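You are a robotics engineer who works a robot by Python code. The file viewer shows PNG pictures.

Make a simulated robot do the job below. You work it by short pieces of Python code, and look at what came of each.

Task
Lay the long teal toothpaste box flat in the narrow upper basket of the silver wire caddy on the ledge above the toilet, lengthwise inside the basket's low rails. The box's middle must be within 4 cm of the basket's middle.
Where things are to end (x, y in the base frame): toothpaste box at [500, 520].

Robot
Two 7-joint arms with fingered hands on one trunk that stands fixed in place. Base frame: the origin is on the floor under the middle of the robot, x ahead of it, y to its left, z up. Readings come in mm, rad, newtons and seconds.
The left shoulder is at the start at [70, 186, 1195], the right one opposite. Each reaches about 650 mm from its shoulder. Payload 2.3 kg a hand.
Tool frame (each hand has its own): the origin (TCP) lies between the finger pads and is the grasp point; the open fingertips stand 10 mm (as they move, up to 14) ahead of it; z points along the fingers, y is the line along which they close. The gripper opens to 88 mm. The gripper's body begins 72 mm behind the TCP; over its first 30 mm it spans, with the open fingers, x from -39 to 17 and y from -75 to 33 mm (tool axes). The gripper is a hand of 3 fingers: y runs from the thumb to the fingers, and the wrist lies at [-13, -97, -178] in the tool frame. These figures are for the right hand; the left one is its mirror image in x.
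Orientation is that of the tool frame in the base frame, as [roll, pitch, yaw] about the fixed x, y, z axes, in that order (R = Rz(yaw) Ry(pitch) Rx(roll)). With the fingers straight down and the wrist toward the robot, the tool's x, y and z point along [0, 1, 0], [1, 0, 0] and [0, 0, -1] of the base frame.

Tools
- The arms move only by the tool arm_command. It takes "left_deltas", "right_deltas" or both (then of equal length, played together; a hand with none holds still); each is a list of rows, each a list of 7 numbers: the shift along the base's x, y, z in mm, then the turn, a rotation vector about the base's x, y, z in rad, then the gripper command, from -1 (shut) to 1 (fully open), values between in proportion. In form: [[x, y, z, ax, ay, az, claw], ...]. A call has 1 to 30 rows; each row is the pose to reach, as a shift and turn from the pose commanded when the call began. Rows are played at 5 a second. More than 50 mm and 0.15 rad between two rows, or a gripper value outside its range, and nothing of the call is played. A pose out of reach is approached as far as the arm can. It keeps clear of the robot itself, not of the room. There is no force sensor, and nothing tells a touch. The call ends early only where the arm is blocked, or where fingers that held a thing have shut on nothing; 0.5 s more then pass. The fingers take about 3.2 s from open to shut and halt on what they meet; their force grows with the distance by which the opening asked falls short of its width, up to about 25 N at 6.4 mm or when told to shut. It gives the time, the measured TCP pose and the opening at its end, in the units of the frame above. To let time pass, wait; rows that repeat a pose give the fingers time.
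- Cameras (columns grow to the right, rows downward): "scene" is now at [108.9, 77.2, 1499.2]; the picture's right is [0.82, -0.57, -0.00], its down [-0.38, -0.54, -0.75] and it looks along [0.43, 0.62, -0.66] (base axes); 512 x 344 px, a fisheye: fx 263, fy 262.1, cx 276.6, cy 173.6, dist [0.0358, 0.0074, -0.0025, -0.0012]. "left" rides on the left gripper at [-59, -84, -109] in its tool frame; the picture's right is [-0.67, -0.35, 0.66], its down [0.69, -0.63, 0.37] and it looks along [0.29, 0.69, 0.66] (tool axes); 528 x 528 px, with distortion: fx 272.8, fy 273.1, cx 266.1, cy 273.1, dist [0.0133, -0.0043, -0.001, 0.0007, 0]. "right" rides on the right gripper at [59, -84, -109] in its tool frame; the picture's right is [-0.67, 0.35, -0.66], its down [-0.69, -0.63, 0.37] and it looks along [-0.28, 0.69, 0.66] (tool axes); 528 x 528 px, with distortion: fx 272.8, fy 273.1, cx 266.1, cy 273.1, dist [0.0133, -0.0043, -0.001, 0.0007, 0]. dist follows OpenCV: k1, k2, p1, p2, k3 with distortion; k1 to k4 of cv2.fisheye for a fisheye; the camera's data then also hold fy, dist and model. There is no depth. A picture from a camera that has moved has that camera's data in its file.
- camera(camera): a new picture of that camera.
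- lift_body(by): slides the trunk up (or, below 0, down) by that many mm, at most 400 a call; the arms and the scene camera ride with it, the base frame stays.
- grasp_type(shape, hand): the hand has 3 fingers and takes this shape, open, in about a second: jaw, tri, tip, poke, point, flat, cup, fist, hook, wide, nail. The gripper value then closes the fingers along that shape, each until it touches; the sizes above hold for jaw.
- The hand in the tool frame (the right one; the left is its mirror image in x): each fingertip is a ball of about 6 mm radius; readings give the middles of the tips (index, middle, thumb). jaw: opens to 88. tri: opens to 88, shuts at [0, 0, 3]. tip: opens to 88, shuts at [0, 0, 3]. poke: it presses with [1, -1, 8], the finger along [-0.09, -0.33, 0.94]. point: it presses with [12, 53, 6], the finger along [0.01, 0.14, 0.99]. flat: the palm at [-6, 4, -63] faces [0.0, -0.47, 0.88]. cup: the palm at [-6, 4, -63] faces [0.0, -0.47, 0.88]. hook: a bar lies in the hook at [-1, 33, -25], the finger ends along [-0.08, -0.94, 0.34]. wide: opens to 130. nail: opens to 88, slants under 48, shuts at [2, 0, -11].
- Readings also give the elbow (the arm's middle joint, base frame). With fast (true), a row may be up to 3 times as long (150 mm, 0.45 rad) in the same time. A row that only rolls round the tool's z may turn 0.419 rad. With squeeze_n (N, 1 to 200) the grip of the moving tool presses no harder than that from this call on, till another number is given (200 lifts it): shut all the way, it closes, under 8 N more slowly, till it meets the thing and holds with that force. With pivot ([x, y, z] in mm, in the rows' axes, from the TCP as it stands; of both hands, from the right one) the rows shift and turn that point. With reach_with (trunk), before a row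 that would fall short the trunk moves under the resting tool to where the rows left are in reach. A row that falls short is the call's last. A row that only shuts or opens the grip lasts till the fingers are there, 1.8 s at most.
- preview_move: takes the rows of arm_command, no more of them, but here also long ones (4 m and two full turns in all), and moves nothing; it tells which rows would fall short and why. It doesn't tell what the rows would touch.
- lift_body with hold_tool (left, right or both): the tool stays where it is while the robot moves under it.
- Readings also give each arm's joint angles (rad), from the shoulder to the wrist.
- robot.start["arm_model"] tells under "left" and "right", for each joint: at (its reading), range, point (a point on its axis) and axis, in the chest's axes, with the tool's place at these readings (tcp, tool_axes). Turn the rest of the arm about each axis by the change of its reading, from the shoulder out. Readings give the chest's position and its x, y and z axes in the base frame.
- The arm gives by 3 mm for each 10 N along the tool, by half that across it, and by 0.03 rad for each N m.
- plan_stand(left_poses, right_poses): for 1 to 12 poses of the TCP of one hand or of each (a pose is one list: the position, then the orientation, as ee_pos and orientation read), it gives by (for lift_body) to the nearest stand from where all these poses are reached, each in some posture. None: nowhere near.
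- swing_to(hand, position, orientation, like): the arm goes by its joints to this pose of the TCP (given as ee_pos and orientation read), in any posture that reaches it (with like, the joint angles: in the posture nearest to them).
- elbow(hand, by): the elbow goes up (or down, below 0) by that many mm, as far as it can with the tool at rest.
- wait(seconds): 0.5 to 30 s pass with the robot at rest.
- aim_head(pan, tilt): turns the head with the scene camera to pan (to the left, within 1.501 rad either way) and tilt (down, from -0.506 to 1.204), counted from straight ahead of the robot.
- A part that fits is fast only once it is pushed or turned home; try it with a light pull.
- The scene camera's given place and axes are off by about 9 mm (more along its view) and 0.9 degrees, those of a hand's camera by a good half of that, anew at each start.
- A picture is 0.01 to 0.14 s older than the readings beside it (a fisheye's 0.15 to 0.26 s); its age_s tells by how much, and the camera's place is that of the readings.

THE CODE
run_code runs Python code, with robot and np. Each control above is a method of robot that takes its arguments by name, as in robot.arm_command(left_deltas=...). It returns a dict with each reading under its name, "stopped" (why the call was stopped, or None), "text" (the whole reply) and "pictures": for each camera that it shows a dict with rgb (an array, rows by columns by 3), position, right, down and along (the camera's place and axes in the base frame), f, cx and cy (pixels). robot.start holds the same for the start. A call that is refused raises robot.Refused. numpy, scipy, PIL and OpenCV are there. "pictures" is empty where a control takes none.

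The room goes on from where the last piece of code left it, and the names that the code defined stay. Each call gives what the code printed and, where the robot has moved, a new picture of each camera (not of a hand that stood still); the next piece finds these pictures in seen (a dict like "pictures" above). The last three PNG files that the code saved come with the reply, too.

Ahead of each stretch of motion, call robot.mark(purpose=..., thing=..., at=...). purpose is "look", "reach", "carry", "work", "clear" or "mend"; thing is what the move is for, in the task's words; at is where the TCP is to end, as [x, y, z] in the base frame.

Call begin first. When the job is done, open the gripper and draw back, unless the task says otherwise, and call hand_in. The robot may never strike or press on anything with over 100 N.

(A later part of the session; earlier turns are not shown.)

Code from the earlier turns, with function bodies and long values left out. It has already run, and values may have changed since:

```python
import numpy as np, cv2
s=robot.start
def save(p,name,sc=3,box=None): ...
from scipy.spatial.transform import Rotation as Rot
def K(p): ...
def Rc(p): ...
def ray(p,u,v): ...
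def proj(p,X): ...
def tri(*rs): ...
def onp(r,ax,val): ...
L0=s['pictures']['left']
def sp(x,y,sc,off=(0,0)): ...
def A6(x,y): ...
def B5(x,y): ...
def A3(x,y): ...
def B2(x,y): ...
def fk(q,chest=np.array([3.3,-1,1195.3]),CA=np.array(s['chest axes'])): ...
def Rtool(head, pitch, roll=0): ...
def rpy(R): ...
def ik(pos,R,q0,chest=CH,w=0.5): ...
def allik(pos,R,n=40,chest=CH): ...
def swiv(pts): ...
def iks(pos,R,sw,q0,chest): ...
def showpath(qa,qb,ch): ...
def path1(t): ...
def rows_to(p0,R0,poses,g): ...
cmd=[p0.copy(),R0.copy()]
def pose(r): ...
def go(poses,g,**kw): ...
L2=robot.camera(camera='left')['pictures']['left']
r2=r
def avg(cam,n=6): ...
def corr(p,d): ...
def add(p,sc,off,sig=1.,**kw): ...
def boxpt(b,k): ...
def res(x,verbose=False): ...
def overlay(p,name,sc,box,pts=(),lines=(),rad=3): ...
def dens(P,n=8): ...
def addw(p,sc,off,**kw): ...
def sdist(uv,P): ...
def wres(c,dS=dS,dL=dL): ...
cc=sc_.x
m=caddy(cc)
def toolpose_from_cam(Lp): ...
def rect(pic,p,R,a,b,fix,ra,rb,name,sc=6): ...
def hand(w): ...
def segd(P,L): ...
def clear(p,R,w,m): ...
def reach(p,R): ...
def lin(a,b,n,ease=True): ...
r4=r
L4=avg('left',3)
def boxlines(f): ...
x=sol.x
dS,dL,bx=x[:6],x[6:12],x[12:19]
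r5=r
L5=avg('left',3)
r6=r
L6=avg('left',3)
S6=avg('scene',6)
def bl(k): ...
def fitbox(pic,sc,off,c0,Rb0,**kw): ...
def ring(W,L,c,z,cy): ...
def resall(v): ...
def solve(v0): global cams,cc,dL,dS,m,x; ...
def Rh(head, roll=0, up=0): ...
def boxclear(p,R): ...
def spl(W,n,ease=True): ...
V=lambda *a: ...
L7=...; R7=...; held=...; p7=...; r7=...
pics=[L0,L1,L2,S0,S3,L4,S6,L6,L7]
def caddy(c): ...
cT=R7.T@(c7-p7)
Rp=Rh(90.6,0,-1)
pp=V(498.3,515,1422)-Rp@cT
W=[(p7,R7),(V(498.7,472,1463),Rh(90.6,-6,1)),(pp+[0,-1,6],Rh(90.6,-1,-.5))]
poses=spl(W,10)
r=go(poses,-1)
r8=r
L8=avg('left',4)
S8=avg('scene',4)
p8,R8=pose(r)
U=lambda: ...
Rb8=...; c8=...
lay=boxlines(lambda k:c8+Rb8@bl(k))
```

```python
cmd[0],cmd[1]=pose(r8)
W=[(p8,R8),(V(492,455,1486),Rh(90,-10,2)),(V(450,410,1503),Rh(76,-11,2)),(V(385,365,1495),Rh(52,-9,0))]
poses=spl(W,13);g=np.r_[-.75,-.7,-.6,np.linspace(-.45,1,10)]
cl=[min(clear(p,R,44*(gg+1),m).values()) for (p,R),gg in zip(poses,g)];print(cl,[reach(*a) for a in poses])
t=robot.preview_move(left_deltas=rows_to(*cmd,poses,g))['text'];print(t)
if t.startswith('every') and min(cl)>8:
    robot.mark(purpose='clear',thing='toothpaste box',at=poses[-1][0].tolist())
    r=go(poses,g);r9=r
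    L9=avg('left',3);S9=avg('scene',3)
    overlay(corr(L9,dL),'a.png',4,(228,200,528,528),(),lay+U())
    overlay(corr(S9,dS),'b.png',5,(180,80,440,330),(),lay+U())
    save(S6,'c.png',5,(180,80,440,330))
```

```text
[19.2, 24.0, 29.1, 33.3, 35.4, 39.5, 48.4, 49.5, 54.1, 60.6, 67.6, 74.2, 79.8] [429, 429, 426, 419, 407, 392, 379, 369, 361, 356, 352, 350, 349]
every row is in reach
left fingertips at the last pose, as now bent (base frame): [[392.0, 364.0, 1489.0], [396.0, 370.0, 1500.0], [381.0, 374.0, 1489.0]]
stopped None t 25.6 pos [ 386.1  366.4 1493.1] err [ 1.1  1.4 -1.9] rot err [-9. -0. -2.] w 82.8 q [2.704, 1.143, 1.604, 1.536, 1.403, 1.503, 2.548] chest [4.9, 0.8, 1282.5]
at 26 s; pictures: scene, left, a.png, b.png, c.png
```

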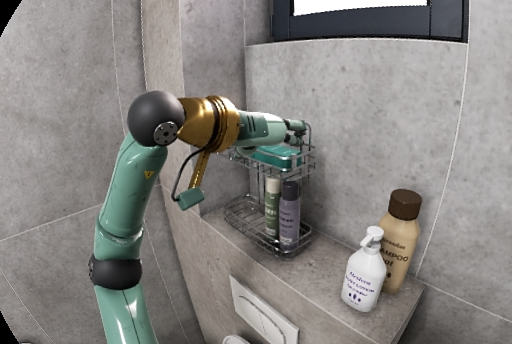

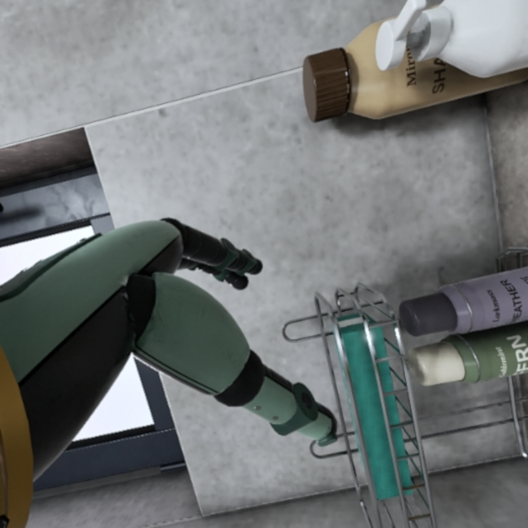

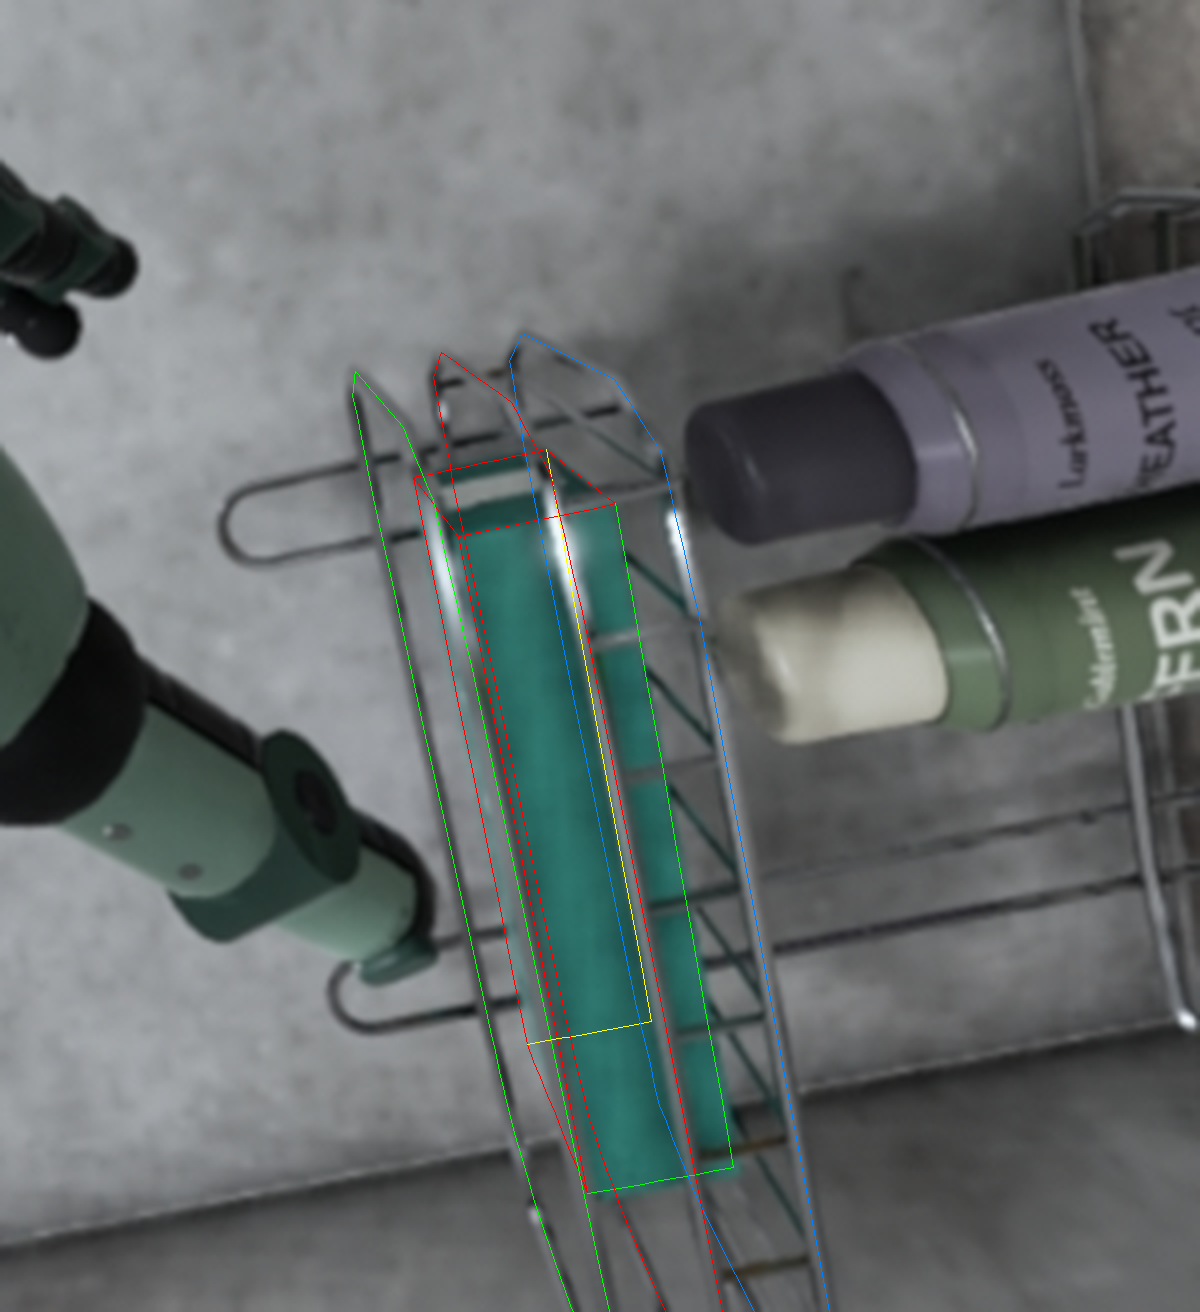

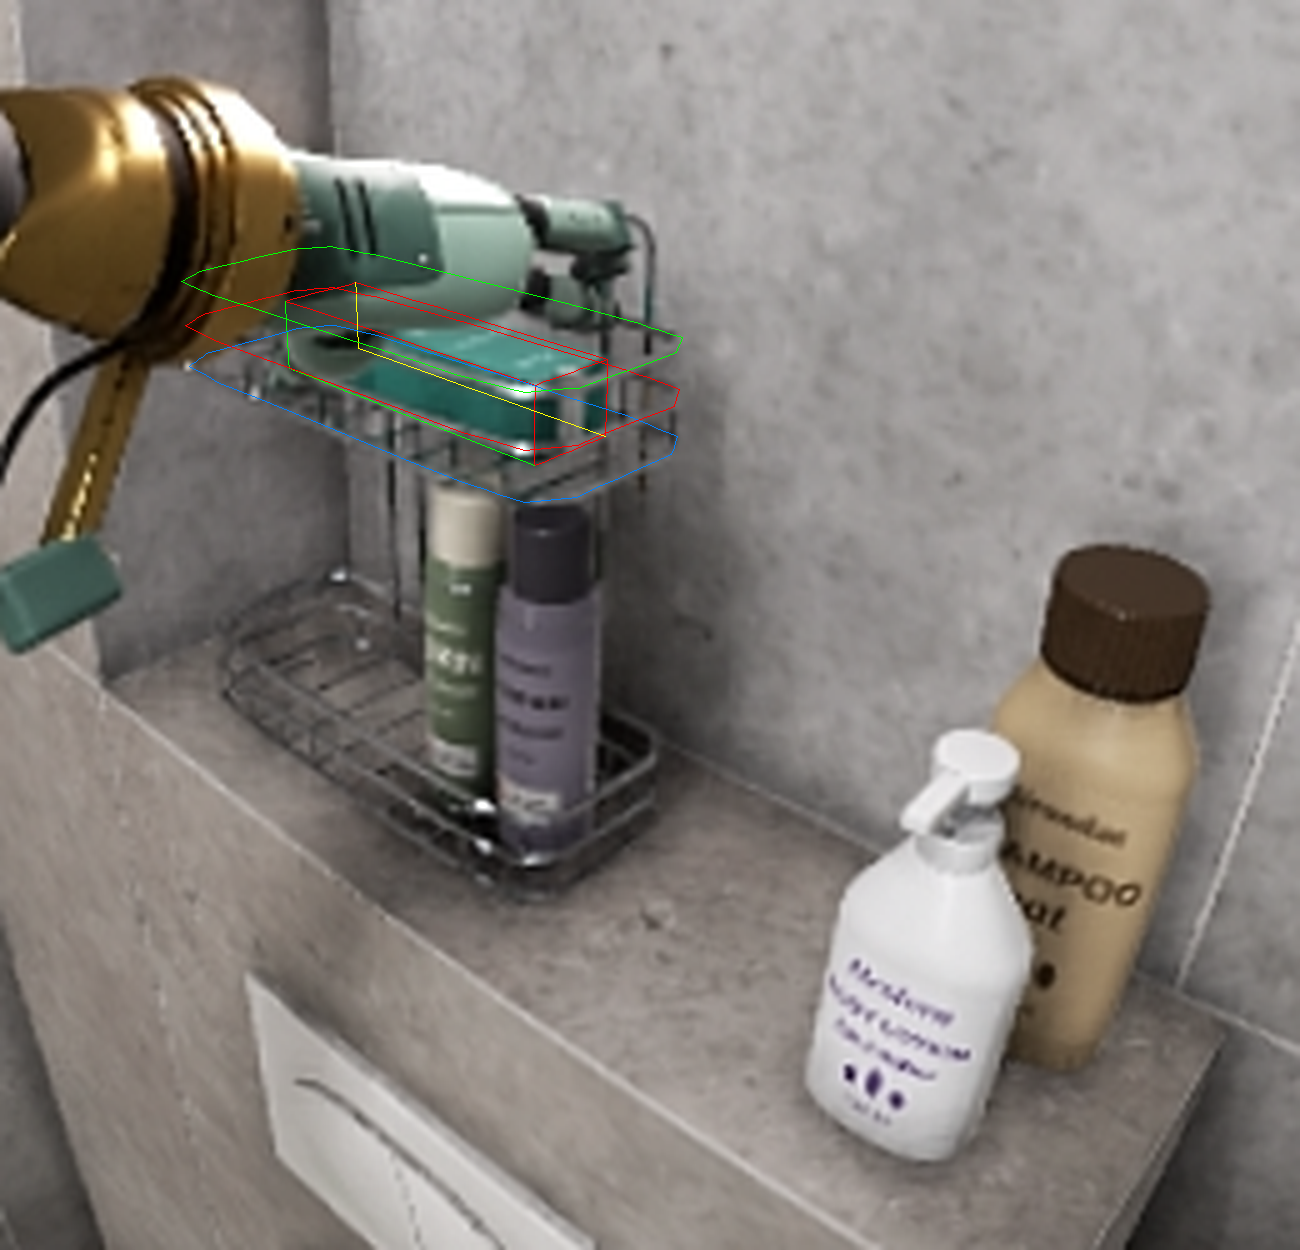

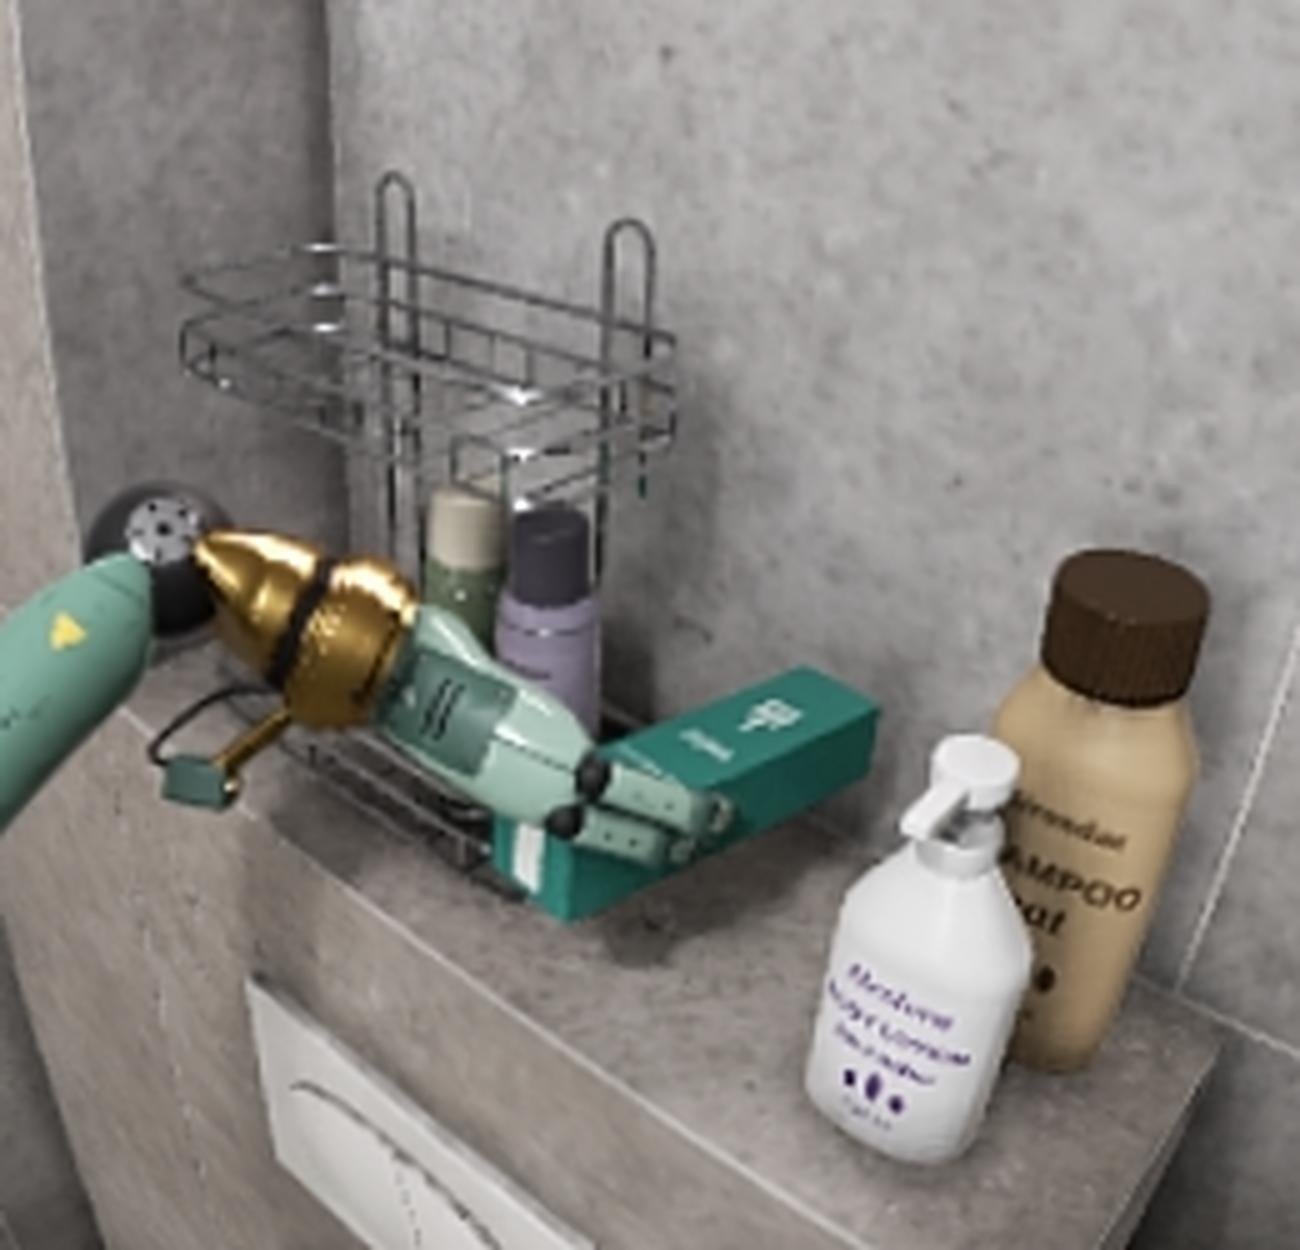

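Request:
hand_in()

```text
Handed in.
```

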